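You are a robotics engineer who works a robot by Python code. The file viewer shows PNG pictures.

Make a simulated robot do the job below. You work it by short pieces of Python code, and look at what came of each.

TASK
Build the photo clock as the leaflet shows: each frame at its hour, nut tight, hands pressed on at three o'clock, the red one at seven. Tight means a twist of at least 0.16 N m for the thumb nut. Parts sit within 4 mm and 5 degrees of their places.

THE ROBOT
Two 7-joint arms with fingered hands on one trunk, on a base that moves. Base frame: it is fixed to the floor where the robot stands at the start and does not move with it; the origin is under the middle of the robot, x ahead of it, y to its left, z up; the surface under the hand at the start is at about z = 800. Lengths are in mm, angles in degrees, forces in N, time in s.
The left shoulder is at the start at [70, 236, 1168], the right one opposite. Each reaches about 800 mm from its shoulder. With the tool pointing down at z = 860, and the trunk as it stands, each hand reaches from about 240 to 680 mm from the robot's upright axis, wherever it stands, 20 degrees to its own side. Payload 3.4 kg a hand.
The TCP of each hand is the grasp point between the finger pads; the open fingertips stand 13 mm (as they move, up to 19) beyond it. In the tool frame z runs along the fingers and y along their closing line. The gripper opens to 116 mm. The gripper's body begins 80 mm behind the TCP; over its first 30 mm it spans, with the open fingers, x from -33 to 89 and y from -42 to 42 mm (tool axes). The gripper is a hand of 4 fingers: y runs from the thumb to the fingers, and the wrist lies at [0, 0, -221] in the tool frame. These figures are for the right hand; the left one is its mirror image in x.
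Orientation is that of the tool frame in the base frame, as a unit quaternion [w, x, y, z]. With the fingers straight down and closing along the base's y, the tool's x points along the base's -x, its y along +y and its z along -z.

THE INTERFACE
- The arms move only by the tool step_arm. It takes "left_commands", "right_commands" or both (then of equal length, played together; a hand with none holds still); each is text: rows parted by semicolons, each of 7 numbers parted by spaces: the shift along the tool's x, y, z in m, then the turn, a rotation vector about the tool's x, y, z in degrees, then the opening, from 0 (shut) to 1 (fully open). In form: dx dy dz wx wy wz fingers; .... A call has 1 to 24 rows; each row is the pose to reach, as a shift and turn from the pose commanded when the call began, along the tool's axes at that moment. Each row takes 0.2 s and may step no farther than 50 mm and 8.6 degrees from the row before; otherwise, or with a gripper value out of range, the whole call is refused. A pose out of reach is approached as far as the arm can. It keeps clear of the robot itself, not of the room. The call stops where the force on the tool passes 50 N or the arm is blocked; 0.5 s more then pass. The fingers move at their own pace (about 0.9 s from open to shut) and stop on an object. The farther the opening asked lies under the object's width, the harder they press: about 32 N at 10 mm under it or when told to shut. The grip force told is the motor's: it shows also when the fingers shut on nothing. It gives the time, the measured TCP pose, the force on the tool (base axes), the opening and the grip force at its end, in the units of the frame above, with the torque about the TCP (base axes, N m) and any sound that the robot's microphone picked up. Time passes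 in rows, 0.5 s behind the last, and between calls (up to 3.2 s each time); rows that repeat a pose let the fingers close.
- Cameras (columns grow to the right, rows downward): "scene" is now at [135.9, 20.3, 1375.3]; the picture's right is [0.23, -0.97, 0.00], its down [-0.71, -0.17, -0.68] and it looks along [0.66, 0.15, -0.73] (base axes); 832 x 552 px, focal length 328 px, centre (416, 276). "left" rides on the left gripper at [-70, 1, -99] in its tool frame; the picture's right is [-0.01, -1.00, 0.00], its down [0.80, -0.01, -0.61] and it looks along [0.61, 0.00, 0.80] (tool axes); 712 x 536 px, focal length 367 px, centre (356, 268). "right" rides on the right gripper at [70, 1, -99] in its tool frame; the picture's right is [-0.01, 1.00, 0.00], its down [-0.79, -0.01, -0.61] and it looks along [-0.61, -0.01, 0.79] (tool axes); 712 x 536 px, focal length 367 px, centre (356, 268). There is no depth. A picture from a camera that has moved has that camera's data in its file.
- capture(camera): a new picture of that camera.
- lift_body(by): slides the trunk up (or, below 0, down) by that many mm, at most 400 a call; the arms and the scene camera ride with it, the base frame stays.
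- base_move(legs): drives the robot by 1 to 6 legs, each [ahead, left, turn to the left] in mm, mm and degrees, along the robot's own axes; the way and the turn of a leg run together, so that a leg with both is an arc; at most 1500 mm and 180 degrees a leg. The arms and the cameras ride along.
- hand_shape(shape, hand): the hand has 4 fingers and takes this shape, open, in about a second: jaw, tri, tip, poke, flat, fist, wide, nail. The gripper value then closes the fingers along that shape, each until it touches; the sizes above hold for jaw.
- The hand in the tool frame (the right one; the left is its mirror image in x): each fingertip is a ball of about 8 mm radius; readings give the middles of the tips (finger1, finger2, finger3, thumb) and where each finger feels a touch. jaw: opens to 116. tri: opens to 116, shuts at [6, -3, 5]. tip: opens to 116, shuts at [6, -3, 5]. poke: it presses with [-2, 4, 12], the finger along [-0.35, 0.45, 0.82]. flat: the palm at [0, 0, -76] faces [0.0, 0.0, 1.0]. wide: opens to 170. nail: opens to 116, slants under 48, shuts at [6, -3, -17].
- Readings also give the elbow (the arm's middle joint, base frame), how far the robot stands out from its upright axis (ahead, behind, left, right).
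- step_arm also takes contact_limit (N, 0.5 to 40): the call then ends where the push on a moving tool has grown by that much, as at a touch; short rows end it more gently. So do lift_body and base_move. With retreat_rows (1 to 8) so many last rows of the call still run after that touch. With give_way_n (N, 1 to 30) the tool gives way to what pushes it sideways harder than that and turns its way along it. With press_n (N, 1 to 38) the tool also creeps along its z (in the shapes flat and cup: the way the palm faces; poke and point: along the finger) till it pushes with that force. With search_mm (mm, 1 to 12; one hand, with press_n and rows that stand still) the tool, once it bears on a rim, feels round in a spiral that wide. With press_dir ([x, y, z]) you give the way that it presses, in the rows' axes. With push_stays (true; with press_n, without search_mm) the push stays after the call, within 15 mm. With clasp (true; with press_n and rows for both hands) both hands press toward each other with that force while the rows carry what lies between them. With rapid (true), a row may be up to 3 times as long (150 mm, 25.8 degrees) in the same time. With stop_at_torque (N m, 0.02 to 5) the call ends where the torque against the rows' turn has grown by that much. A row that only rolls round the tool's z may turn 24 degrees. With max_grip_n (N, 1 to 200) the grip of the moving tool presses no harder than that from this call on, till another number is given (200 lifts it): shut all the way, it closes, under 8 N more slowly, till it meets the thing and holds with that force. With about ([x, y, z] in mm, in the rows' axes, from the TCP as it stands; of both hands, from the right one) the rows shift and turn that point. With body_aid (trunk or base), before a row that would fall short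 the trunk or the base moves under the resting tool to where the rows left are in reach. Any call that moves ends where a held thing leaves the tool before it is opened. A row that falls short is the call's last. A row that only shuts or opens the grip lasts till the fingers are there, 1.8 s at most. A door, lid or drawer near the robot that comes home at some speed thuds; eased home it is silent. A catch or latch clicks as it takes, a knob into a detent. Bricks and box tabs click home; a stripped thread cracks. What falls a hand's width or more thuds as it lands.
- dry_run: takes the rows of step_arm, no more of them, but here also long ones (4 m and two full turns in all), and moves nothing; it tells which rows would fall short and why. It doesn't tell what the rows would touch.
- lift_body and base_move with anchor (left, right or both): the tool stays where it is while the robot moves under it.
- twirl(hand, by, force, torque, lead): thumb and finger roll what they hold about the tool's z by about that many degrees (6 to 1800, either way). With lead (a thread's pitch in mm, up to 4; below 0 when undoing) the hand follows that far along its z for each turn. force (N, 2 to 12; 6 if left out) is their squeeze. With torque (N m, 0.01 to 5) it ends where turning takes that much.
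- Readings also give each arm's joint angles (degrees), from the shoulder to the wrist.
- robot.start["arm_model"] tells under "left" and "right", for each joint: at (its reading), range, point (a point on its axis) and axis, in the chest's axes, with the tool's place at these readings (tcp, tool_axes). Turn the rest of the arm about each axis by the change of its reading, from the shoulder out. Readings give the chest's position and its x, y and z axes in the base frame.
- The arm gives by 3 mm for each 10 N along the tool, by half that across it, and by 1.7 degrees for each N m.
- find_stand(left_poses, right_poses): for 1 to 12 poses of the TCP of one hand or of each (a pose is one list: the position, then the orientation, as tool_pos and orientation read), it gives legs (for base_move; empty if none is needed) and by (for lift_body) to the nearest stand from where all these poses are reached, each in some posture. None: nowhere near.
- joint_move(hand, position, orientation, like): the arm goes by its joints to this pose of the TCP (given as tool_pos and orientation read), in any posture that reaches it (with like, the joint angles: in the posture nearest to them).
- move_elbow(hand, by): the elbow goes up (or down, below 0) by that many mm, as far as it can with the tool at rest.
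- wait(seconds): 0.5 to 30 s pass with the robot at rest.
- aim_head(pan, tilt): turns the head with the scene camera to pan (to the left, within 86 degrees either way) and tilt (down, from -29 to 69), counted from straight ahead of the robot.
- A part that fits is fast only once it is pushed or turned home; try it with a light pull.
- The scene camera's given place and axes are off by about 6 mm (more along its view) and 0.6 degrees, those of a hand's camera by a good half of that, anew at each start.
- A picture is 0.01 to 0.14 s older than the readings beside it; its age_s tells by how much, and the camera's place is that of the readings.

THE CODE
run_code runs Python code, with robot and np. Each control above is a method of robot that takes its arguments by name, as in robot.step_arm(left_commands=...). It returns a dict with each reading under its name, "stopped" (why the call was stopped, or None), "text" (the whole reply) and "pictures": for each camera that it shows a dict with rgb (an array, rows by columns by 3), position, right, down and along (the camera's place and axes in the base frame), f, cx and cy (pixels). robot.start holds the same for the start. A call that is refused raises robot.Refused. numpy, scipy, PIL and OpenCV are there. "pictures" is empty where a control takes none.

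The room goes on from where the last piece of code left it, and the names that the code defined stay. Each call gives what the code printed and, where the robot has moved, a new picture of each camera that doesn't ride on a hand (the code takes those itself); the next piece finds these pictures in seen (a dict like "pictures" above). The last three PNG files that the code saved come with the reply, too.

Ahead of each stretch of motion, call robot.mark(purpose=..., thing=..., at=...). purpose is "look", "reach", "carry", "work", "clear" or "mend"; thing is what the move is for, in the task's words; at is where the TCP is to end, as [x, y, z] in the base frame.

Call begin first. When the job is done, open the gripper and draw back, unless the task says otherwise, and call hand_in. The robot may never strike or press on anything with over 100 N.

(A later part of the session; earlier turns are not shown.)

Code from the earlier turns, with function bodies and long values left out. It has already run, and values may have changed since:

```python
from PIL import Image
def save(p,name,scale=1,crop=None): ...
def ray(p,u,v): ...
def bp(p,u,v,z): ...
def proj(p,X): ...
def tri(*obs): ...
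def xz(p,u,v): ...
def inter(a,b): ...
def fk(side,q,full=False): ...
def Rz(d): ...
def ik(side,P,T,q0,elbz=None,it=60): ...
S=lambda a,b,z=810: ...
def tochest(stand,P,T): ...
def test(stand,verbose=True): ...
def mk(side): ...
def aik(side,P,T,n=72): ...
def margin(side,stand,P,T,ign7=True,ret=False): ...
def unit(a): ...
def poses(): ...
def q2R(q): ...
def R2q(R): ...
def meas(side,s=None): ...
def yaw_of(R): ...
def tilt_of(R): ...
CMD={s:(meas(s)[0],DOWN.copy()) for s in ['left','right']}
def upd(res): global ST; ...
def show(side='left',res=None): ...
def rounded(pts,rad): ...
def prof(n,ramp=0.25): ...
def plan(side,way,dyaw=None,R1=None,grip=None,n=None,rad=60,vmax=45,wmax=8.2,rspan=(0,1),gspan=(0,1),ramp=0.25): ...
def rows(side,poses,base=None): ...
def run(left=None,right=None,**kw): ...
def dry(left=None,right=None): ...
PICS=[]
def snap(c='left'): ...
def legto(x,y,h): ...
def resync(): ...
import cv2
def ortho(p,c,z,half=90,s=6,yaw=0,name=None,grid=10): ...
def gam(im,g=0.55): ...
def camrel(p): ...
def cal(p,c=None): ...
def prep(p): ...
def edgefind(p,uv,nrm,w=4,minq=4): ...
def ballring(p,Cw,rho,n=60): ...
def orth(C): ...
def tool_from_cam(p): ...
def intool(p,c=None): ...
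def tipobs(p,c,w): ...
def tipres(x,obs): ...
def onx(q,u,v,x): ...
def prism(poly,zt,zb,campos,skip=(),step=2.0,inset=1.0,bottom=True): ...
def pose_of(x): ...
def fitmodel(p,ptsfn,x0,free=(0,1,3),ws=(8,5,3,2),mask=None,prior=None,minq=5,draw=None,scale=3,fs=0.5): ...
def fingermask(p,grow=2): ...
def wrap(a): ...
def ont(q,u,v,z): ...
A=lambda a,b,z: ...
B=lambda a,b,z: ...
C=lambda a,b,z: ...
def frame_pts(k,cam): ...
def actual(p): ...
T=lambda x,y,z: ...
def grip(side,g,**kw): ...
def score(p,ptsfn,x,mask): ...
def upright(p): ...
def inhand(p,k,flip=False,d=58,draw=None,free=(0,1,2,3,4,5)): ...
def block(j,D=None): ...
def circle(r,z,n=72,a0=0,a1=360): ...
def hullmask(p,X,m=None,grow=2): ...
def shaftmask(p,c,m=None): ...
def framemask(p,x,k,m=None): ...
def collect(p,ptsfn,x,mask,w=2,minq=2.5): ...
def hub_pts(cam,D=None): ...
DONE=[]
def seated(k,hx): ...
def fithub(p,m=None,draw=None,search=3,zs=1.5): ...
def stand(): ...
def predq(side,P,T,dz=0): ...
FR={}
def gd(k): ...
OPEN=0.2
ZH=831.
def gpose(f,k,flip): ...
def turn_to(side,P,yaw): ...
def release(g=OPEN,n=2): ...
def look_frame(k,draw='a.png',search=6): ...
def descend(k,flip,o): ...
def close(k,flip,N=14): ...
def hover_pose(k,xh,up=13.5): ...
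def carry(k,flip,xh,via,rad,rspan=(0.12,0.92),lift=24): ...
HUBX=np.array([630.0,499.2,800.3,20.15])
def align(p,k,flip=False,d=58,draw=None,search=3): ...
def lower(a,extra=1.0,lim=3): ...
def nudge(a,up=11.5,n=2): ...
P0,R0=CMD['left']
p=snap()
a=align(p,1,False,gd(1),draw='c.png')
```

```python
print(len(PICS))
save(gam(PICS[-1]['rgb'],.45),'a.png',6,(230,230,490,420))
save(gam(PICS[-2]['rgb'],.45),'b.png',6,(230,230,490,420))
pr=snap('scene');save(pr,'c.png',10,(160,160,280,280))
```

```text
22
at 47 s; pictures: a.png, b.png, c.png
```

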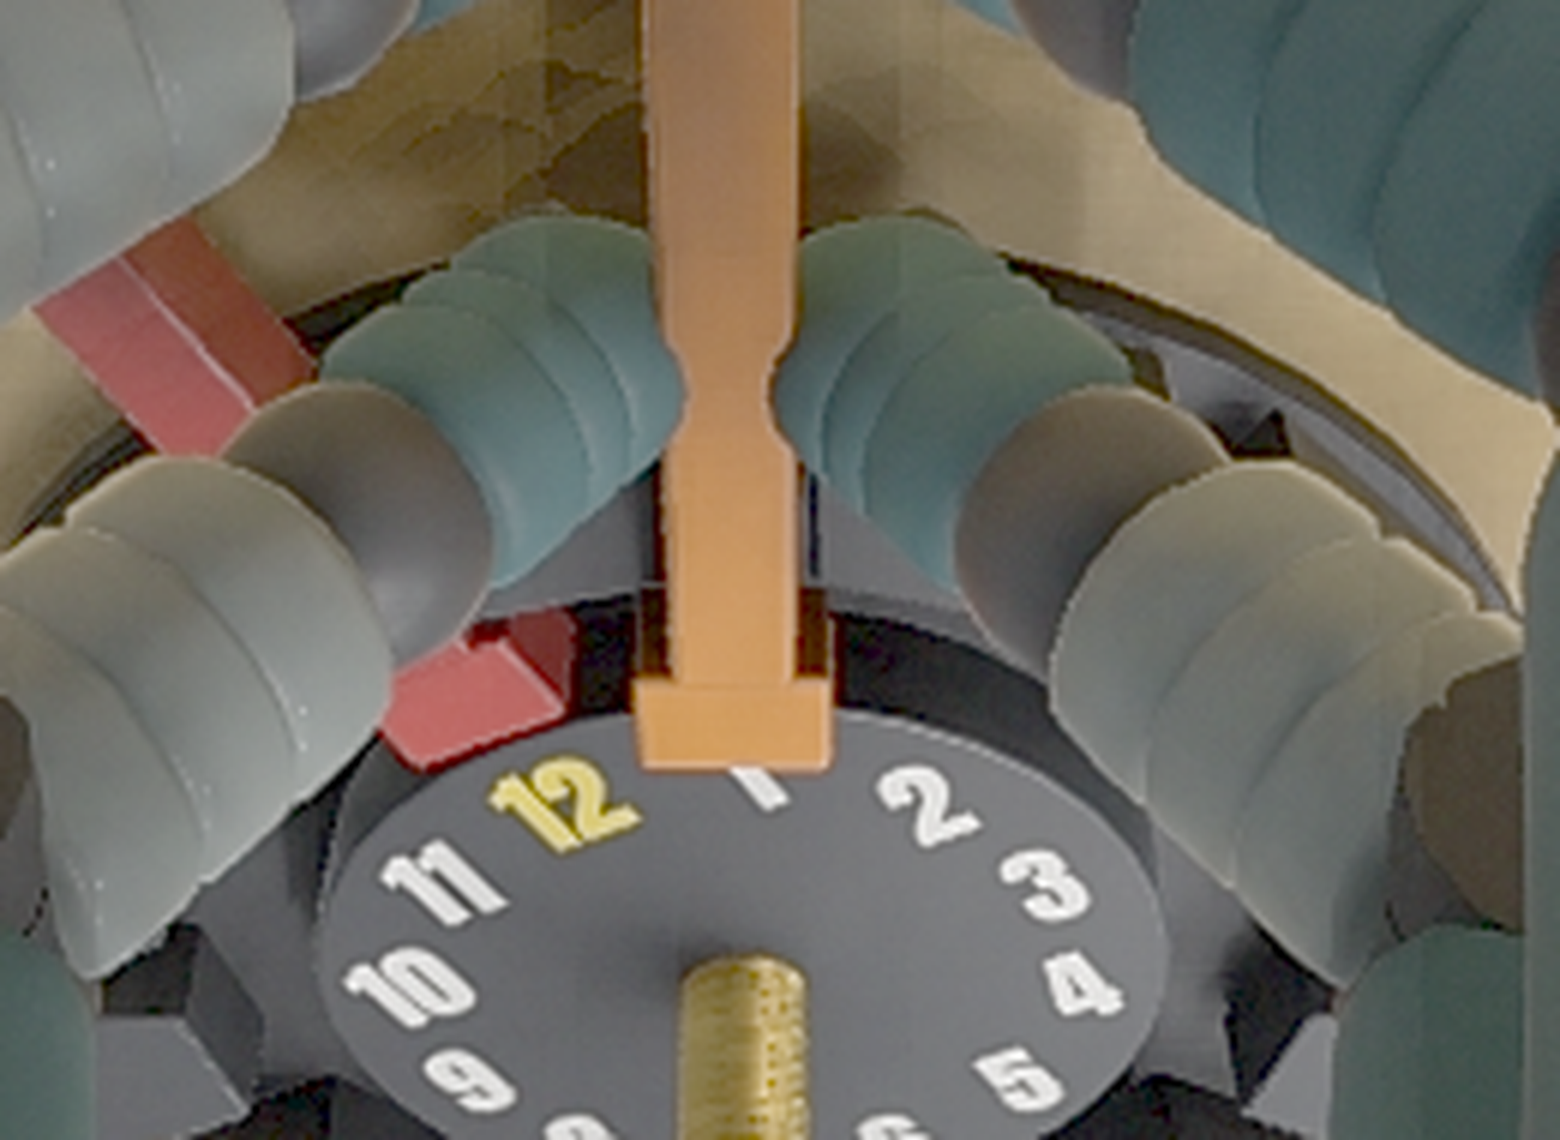

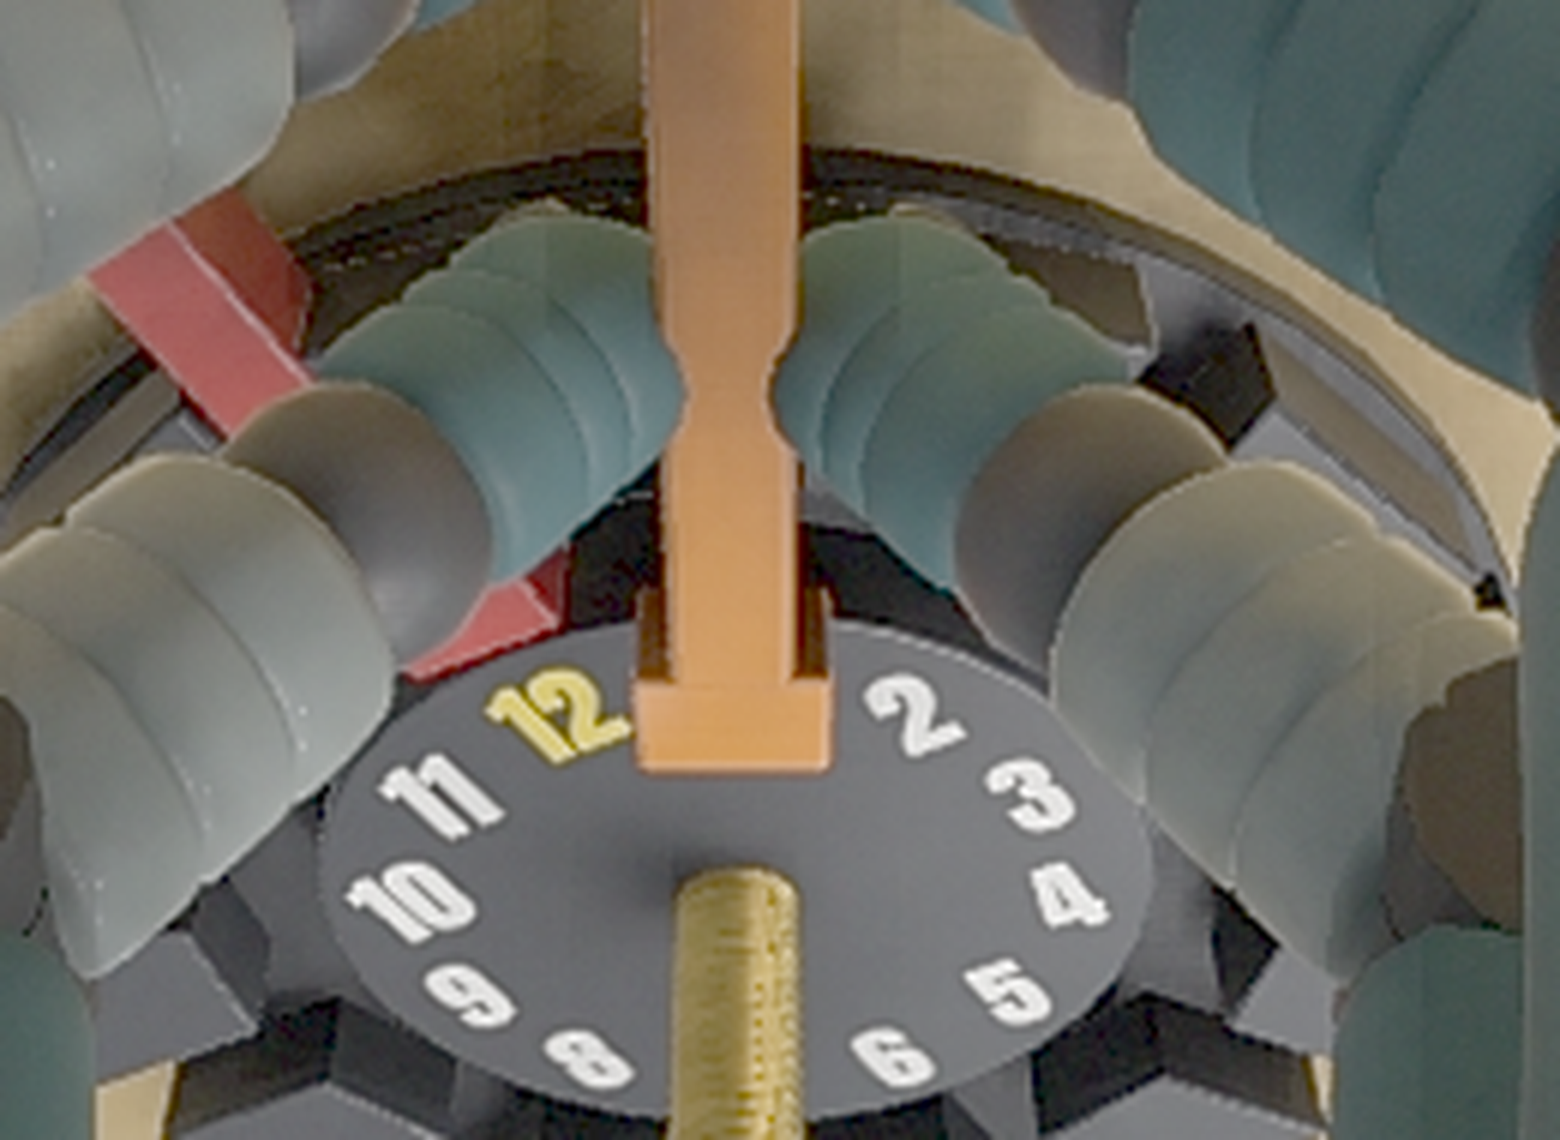

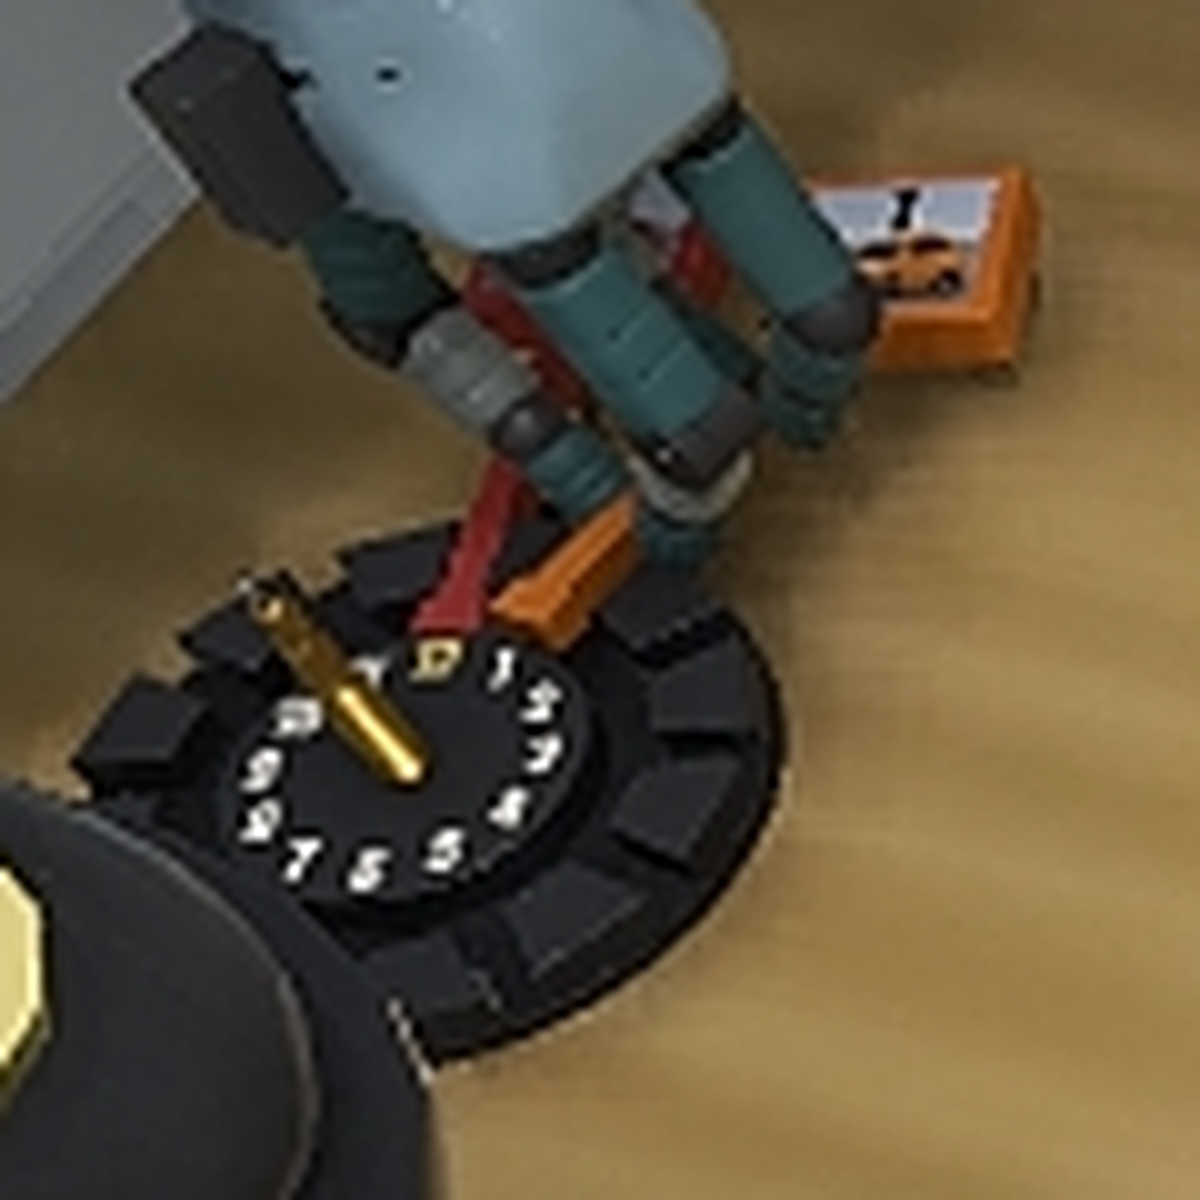

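```python
P0,R0=CMD['left'];u=np.r_[unit(-9.85),0];print(P0)
seq=[(P0-u*s-[0,0,z],R0,0.0) for s,z in ((1,-.4),(2,-.4),(2.2,1),(2.2,2.5),(2.0,4),(1.8,5.5))]
res=run(seq,contact_limit=12);show();p=snap();a=align(p,1,False,gd(1));save(gam(p['rgb'],.45),'a.png',6,(230,230,490,420))
```

```text
[717.95 485.76 820.9 ]
t 48.3 stopped: None | pos [718.3 484.1 819.8] yaw -10.56 tilt 0.26 F [7.9, -0.3, 10.1] T [-0.01, 0.18, 0.04] w 5.6 g 14.1
   q [63.8, 105.0, -87.2, 87.3, -81.7, 68.1, -99.3] elbow [434.0, 464.5, 1154.0] chest [229.1, -3.2, 1130.5] tips [[-19.5, 10.2, 4.7], [19.2, 8.4, 3.5], [19.5, -8.7, 4.6], [-18.5, -9.2, 3.2]]
    {'left_touch': [[-18.6, 4.4, 3.2], [19.8, 4.4, 5.3], [19.6, -5.5, 4.4], [-19.6, -2.1, 3.5]], "left joints allow a turn about the tool's z of": [70.0, -270.0]}
held [-53.71   0.04 -12.57   0.33  -0.01  -0.61] (128, 0.2) hub [630.33 501.24 799.16  20.15] (free yaw 20.16) (144, 0.27) 
  off: radial 2.17 side -0.06 high 6.92 yaw -0.37 pitch -0.07 tool [720.16 485.24 818.6 ] dP [-2.09  0.65 -6.92]
at 48 s; pictures: scene, a.png
```

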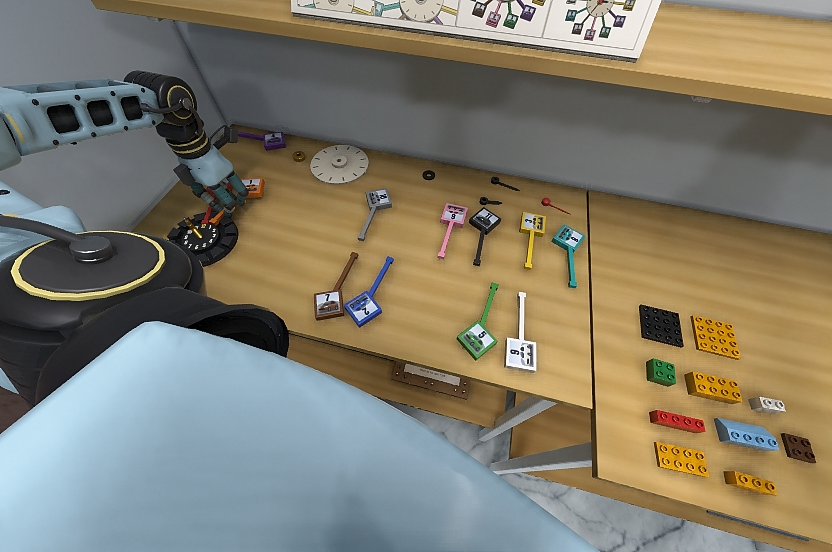

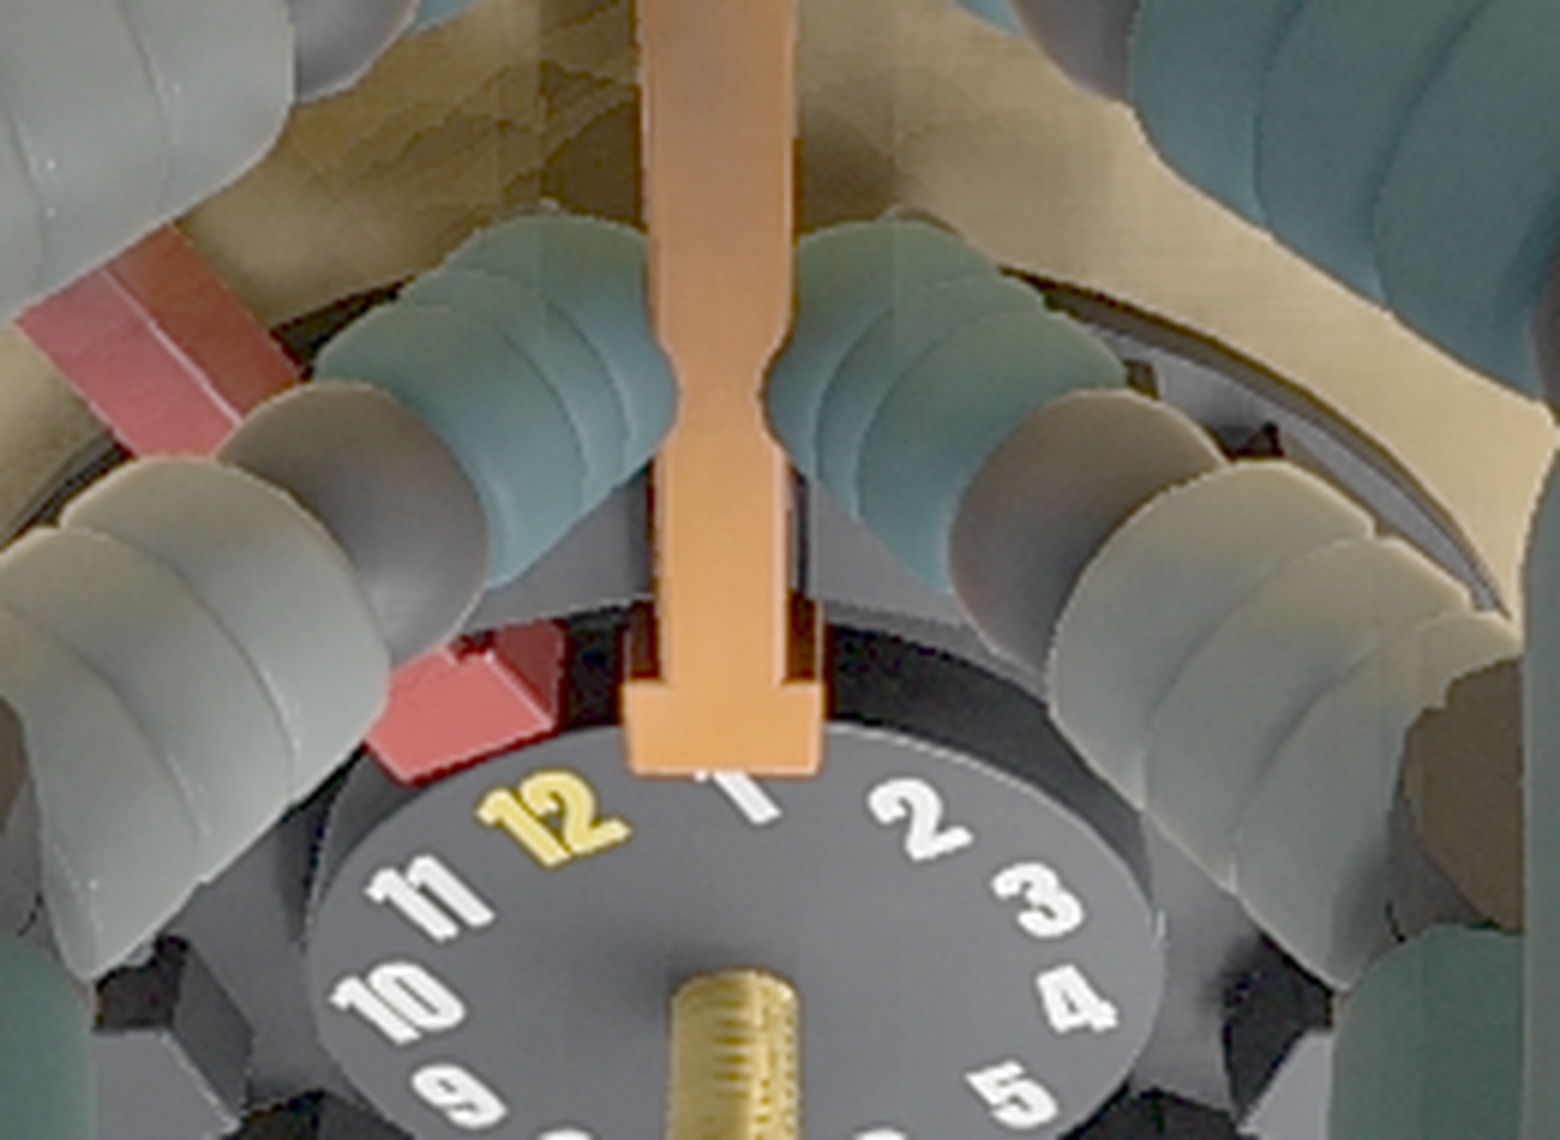

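```python
P0,R0=CMD['left']
seq=[(P0+u*1.2+[0,0,1.0],R0,0.2),(P0+u*2.4+[0,0,2.0],R0,0.2),(P0+u*3+[0,0,3.0],R0,0.2)]
run(seq);show()
def check(p,k,draw='c.png'):
    """where frame k lies against its seat"""
    prep(p);pc=cal(p);fm=fingermask(p);s=seated(k,HUBX)
    m=framemask(pc,s+[0,0,2,0],k,fm);hx,i2=fithub(p,m);s=seated(k,hx);fn=lambda c:frame_pts(k,c)
    best=max(((score(pc,fn,[*(s[:2]+unit(s[3])*i+unit(s[3]+90)*j),s[2]+z,s[3]+b,pt],fm),[*(s[:2]+unit(s[3])*i+unit(s[3]+90)*j),s[2]+z,s[3]+b,pt]) for i in (-1.5,0,1.5) for j in (-1,0,1) for b in (-2,-1,0,1,2) for z,pt in ((0,0),(2,1),(4,2),(7,3))),key=lambda b:b[0])
    x,i1=fitmodel(pc,fn,best[1],free=(0,1,2,3,4),ws=(4,3,2,2),mask=fm,draw=draw,scale=2)
    e=Rz(-s[3])@(x[:3]-s[:3]);print('frame',k,'tip off (radial, side, high)',e,'yaw %.2f pitch %.2f'%(wrap(x[3]-s[3]),x[4]),i1,'hub',hx[:4],i2);return e,x,hx
p=snap();c=check(p,1);save(gam(p['rgb'],.45),'a.png',6,(230,230,490,420))
```

```text
t 49.6 stopped: None | pos [719.3 485.3 817.9] yaw -10.67 tilt 0.32 F [0.5, 0.2, -0.1] T [-0.02, 0.01, 0.0] w 25.9 g 0.1
   q [63.7, 104.6, -87.0, 86.9, -81.7, 68.2, -99.3] elbow [435.2, 464.0, 1151.6] chest [228.6, -0.2, 1130.0] tips [[-18.1, 18.1, 4.5], [18.9, 21.0, 5.5], [19.6, -24.0, 5.5], [-19.3, -20.3, 4.0]]
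    {"left joints allow a turn about the tool's z of": [70.0, -270.0]}
frame 1 tip off (radial, side, high) [1.04 0.27 0.43] yaw 0.49 pitch -0.07 (166, 0.15) hub [630.17 499.8  800.04  20.  ] (210, 0.31)
at 50 s; pictures: scene, c.png, a.png
```

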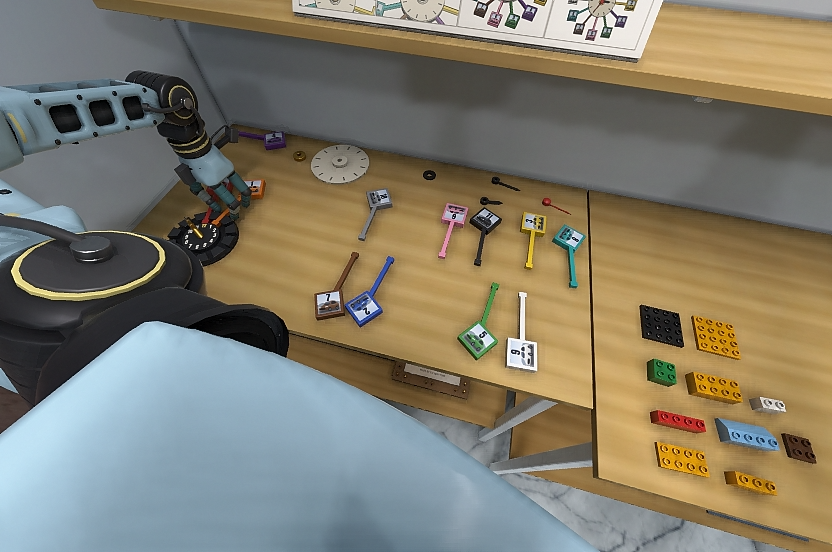

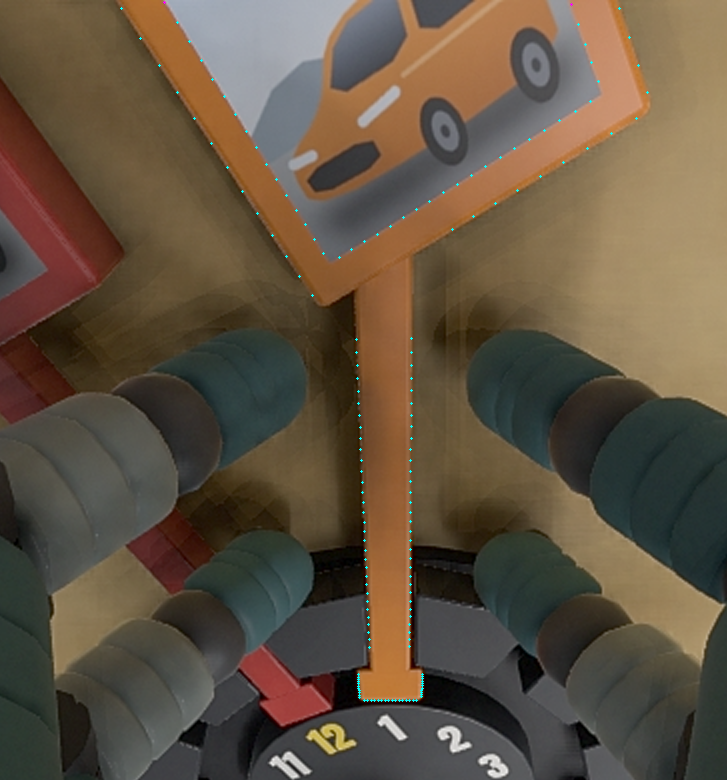

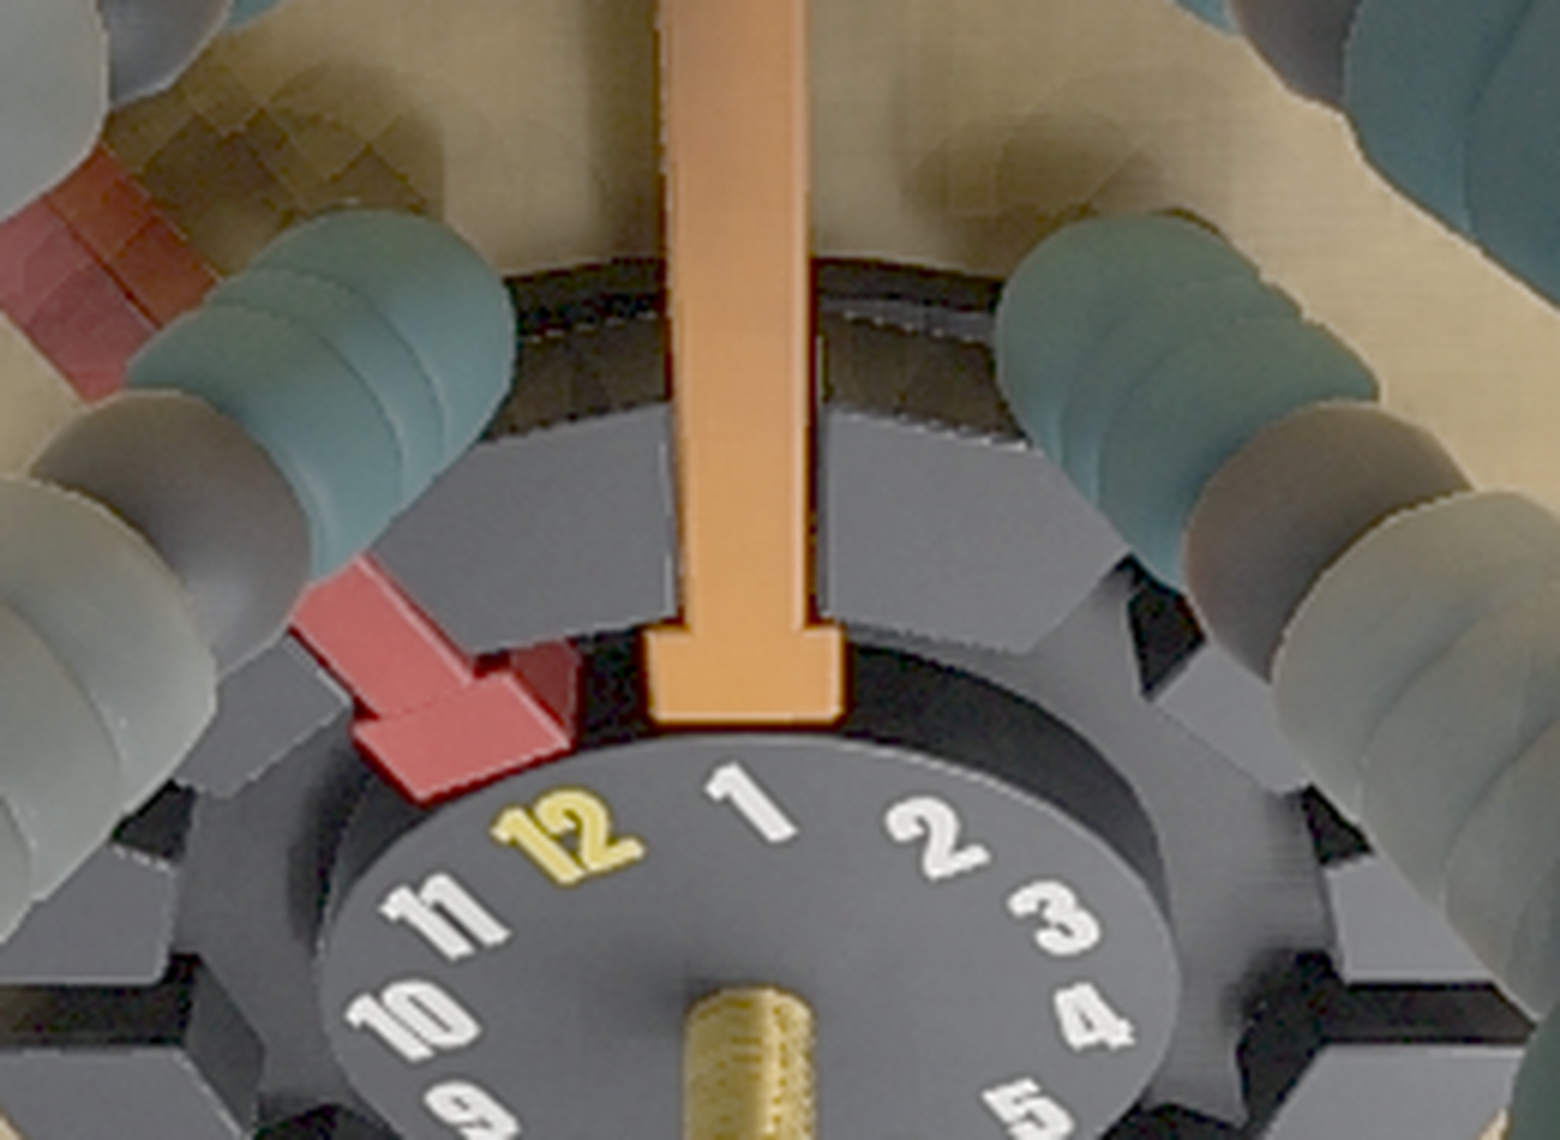

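```python
DONE.append(1);HUBX=np.array([630.0,500.0,800.0,20.12])
def gd(k): return 60. if k%3==0 else 57.3
def reach(k,flip,via,rad,rspan=(0.25,0.95),lift=26):
    P0,R0=CMD['left'];g,yw=gpose(FR[k],k,flip);robot.mark(purpose="reach",thing="frame %d"%k,at=g.tolist())
    dy=turn_to('left',g,yw)
    Lp=plan('left',[P0+[0,0,lift]]+via(g)+[(g[0],g[1],ZH)],dyaw=dy,rad=rad,rspan=rspan,grip=OPEN)
    t=dry(Lp);print('turn %.1f'%dy,len(Lp),t.split('\n')[0])
    if not t.startswith('every row is in reach'): print(t);return None
    run(Lp);show();return look_frame(k)
CMD['left']=(np.array([719.6,485.2,818.3]),CMD['left'][1])
o=reach(2,True,lambda g:[(g[0]+8,g[1]+45,845)],[18,35])
```

```text
turn 2.7 11 every row is in reach
t 52.9 stopped: None | pos [625.6 131.4 832.4] yaw -7.80 tilt 0.57 F [-0.8, -0.2, -0.2] T [0.0, -0.02, 0.04] w 23.4 g 0.1
   q [65.5, 80.0, -81.5, 136.4, -103.9, 82.4, -20.5] elbow [532.4, 419.5, 1100.9] chest [230.6, -2.3, 1130.0] tips [[-18.7, 20.6, 3.9], [18.5, 19.6, 4.0], [19.7, -20.1, 5.0], [-19.2, -20.8, 4.3]]
    {"left joints allow a turn about the tool's z of": [150.0, -190.0]}
frame 2 [682.14 127.03 800.13 172.28] (181, 0.18) moved [-1.97  1.99  0.13  0.01] tool [625.55 132.   832.27] yaw -7.73 cmd [627.33 132.74 831.  ]
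at 53 s; pictures: scene, a.png
```

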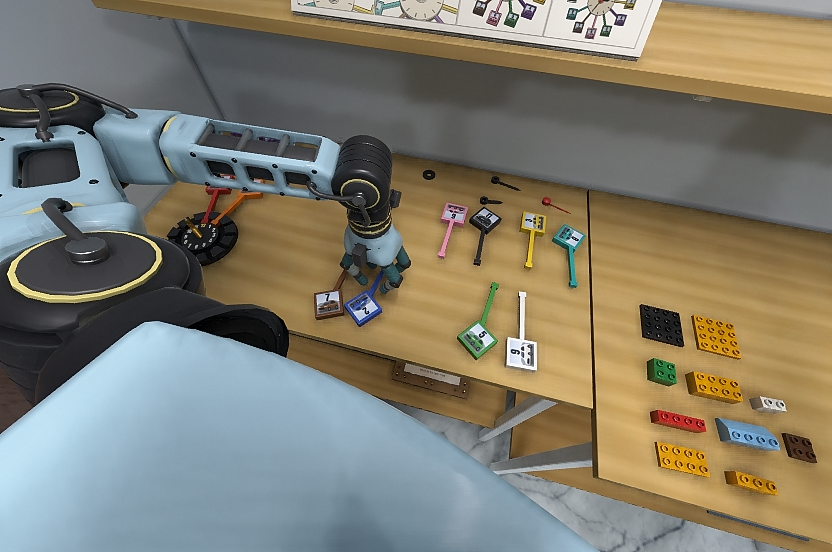

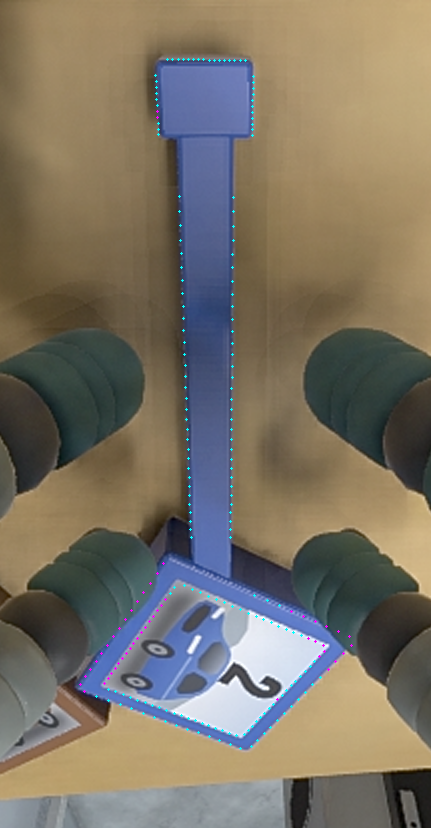

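```python
if descend(2,True,o):
    xh=close(2,True)
show()
```

```text
frame 2 [682.06 126.44 800.34 172.23] (225, 0.29) moved [-0.08 -0.59  0.21 -0.05] tool [626.34 135.18 814.2 ] yaw -7.69 cmd [627.13 135.46 812.86]
  grasp off (along, side, up) [-0.91 -1.12 -0.14] yaw 0.07852127673157838
held [ 55.65   4.01 -16.99 182.2   -1.48   0.53] (158, 0.29) w 3.2 touch [[-18.8, 7.0, 4.9], [19.2, 5.3, 4.1], [18.7, -2.7, 4.5], [-19.8, -2.3, 4.5]]
t 55.7 stopped: None | pos [627.8 136.2 813.6] yaw -7.91 tilt 0.34 F [1.0, -0.1, 1.1] T [0.04, -0.02, -0.01] w 3.2 g 14.1
   q [63.2, 79.9, -83.0, 135.1, -106.9, 79.7, -21.1] elbow [533.4, 421.3, 1096.1] chest [230.5, -2.2, 1130.0] tips [[-19.2, 11.7, 4.0], [18.2, 9.7, 4.0], [18.6, -8.3, 4.2], [-18.7, -7.0, 4.5]]
    {'left_mean force': [-0.04, -0.76, 2.76], 'left_touch': [[-18.8, 7.0, 4.9], [19.2, 5.3, 4.1], [18.7, -2.7, 4.5], [-19.8, -2.3, 4.5]], 'right_mean force': [0.06, 0.05, -0.02], "left joints allow a turn about the tool's z of": [150.0, -190.0]}
at 56 s; pictures: scene, b.png
```

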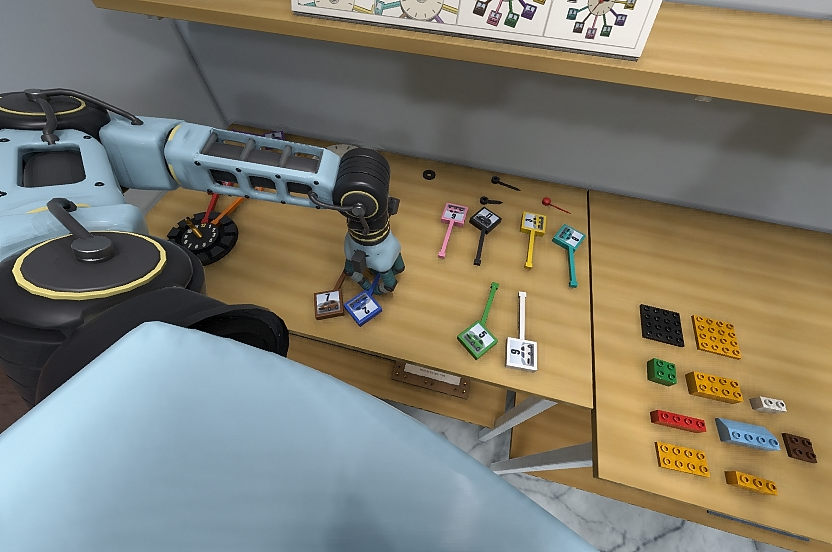

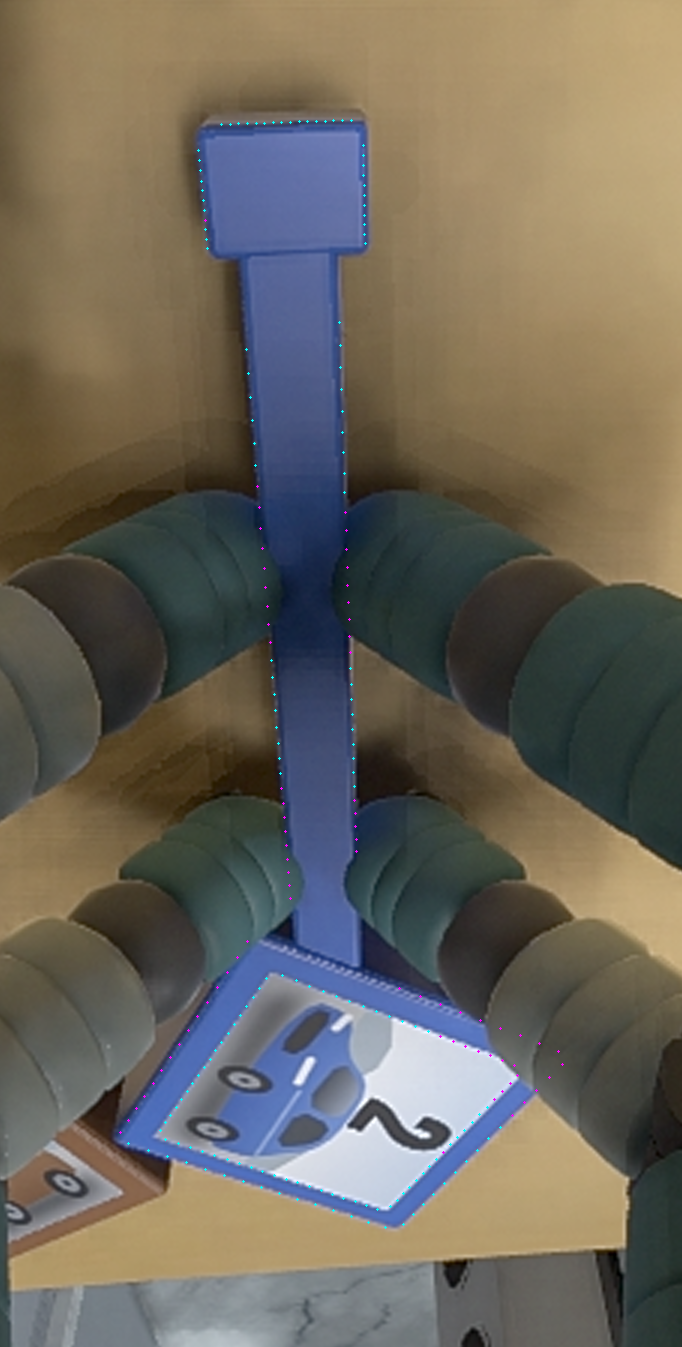

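```python
_inh=inhand
def inhand(p,k,flip=False,d=58,draw=None,free=None):
    return _inh(p,k,flip,d,draw,free=free or ((0,1,2,3) if flip else (0,1,2,3,4,5)))
xh,info=inhand(PICS[-1],2,True,gd(2));print(xh,info)
def hover_pose(k,xh,up=15.5):
    s=seated(k,HUBX);yw=s[3]-xh[3];P=np.r_[s[:2]+unit(s[3])*0.5-(Rz(yw)@np.r_[xh[:2],0])[:2],HUBX[2]+13.3+up];return P,yw
a=carry(2,True,xh,lambda P:[(690,260,850),(P[0]+6,P[1]-25,842)],[20,100,20],lift=28)
```

```text
[ 56.1    3.8  -13.51 182.08   0.     0.  ] (160, 0.24)
turn 145.8 25 every row is in reach
t 62.2 stopped: None | pos [701.9 443.7 827.4] yaw 137.80 tilt 0.49 F [0.0, 0.5, -0.8] T [0.01, -0.01, -0.01] w 3.0 g 13.7
   q [60.1, 109.1, -82.8, 99.4, -83.4, 67.9, 57.8] elbow [418.8, 460.2, 1161.3] chest [228.2, -0.8, 1128.1] tips [[-19.6, 10.0, 3.3], [18.2, 9.7, 4.0], [18.6, -8.3, 4.2], [-18.7, -7.0, 4.5]]
    {'left_touch': [[-18.5, 5.8, 3.8], [18.8, 5.8, 4.6], [18.2, -2.8, 4.3], [-19.6, -1.9, 4.3]], "left joints allow a turn about the tool's z of": [230.0, -110.0]}
held [ 55.88   2.82 -13.27 181.44   0.     0.  ] (154, 0.25) hub [632.08 500.95 797.08  20.03] (free yaw 19.77) (79, 0.42) 
  off: radial -2.43 side 0.47 high 16.90 yaw -0.73 pitch -0.29 tool [701.52 444.67 827.05] dP [  1.86  -1.54 -16.9 ]
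at 62 s; pictures: scene
```

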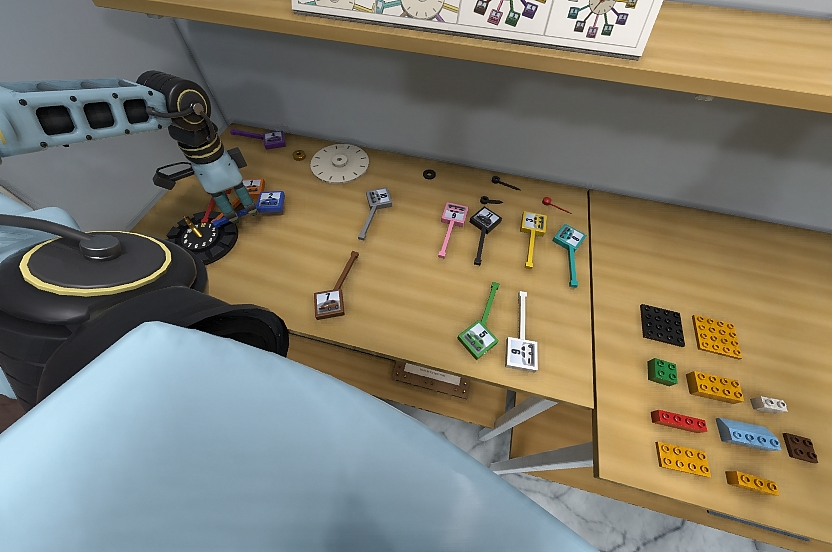

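```python
def overlay(p,k,a,name,box=(200,0,520,260),s=4):
    pc=cal(p);im=cv2.resize(gam(p['rgb'],.55),None,fx=s,fy=s,interpolation=cv2.INTER_CUBIC)
    t,R=pose_of(a['hx'])
    for u,v in proj(pc,hub_pts(None)[0]@R.T+t):
        if abs(u)<2000 and abs(v)<2000: cv2.circle(im,(int(u*s),int(v*s)),2,(0,255,255),-1)
    q=upright(p);t,R=pose_of(a['xh'])
    for u,v in proj(q,frame_pts(k,R.T@(q['position']-t))[0]@R.T+t): cv2.circle(im,(int(u*s),int(v*s)),1,(255,255,0),-1)
    Image.fromarray(im[box[1]*s:box[3]*s,box[0]*s:box[2]*s]).save(name)
overlay(PICS[-1],2,a,'e.png',(130,0,590,230),3)
```

```text
at 62 s; pictures: e.png
```

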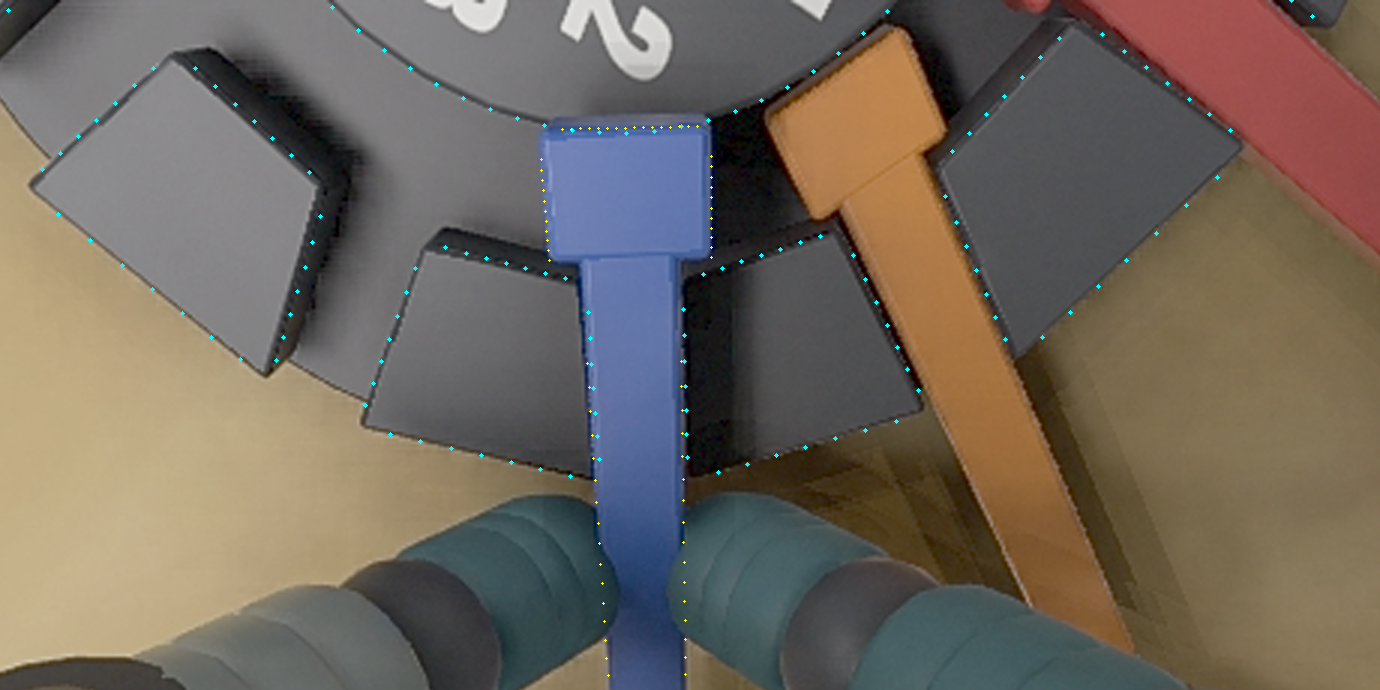

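```python
def place(k,flip,a,out=0.5,lim=4):
    P=actual(PICS[-1])[0];a=dict(a,dP=a['dP'].copy());a['dP'][:2]+=unit(a['hx'][3]-30*k)*out
    a['dP'][2]=0.5*(a['dP'][2]-(P[2]-813.3))
    lower(a,lim=lim);show();p=snap();b=align(p,k,flip,gd(k))
    overlay(p,k,b,'e.png',(130,0,590,230) if flip else (230,250,490,460),3 if flip else 4);return b
b=place(2,True,a,out=0.6)
```

```text
STOPPED stopped in row 8 (left hand): the force on the tool changed by as much as was asked; the commanded pose now lies on the row's line, as far along as the tool got
t 64.7 stopped: stopped in row 8 (left hand): the force on the tool changed by as much as was asked; the commanded pose now lies on the row's line, as far along as the tool got | pos [704.7 440.9 814.2] yaw 138.53 tilt 0.23 F [-1.4, 1.7, -0.6] T [-0.01, -0.02, -0.03] w 3.1 g 14.9
   q [59.0, 107.7, -83.9, 99.0, -84.2, 65.4, 59.5] elbow [426.8, 462.8, 1162.5] chest [228.1, -0.6, 1128.1] tips [[-19.6, 10.0, 3.3], [18.2, 9.7, 4.0], [18.6, -8.3, 4.2], [-18.7, -7.0, 4.5]]
    {'left_touch': [[-19.2, 6.4, 3.3], [18.6, 6.0, 4.4], [18.7, -2.8, 3.8], [-19.7, -1.9, 4.0]], "left joints allow a turn about the tool's z of": [230.0, -110.0], 'stopped in row 8 (left hand)': "the force on the tool changed by as much as was asked; the commanded pose now lies on the row's line, as far along as the tool got"}
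held [ 55.94   2.09 -13.1  180.86   0.     0.  ] (148, 0.24) hub [633.13 502.09 799.1   20.07] (free yaw 19.93) (61, 0.57) 
  off: radial 1.86 side -0.22 high 0.39 yaw -0.52 pitch -0.20 tool [705.4  442.49 812.45] dP [-1.07  1.63 -0.39]
at 65 s; pictures: scene, e.png
```

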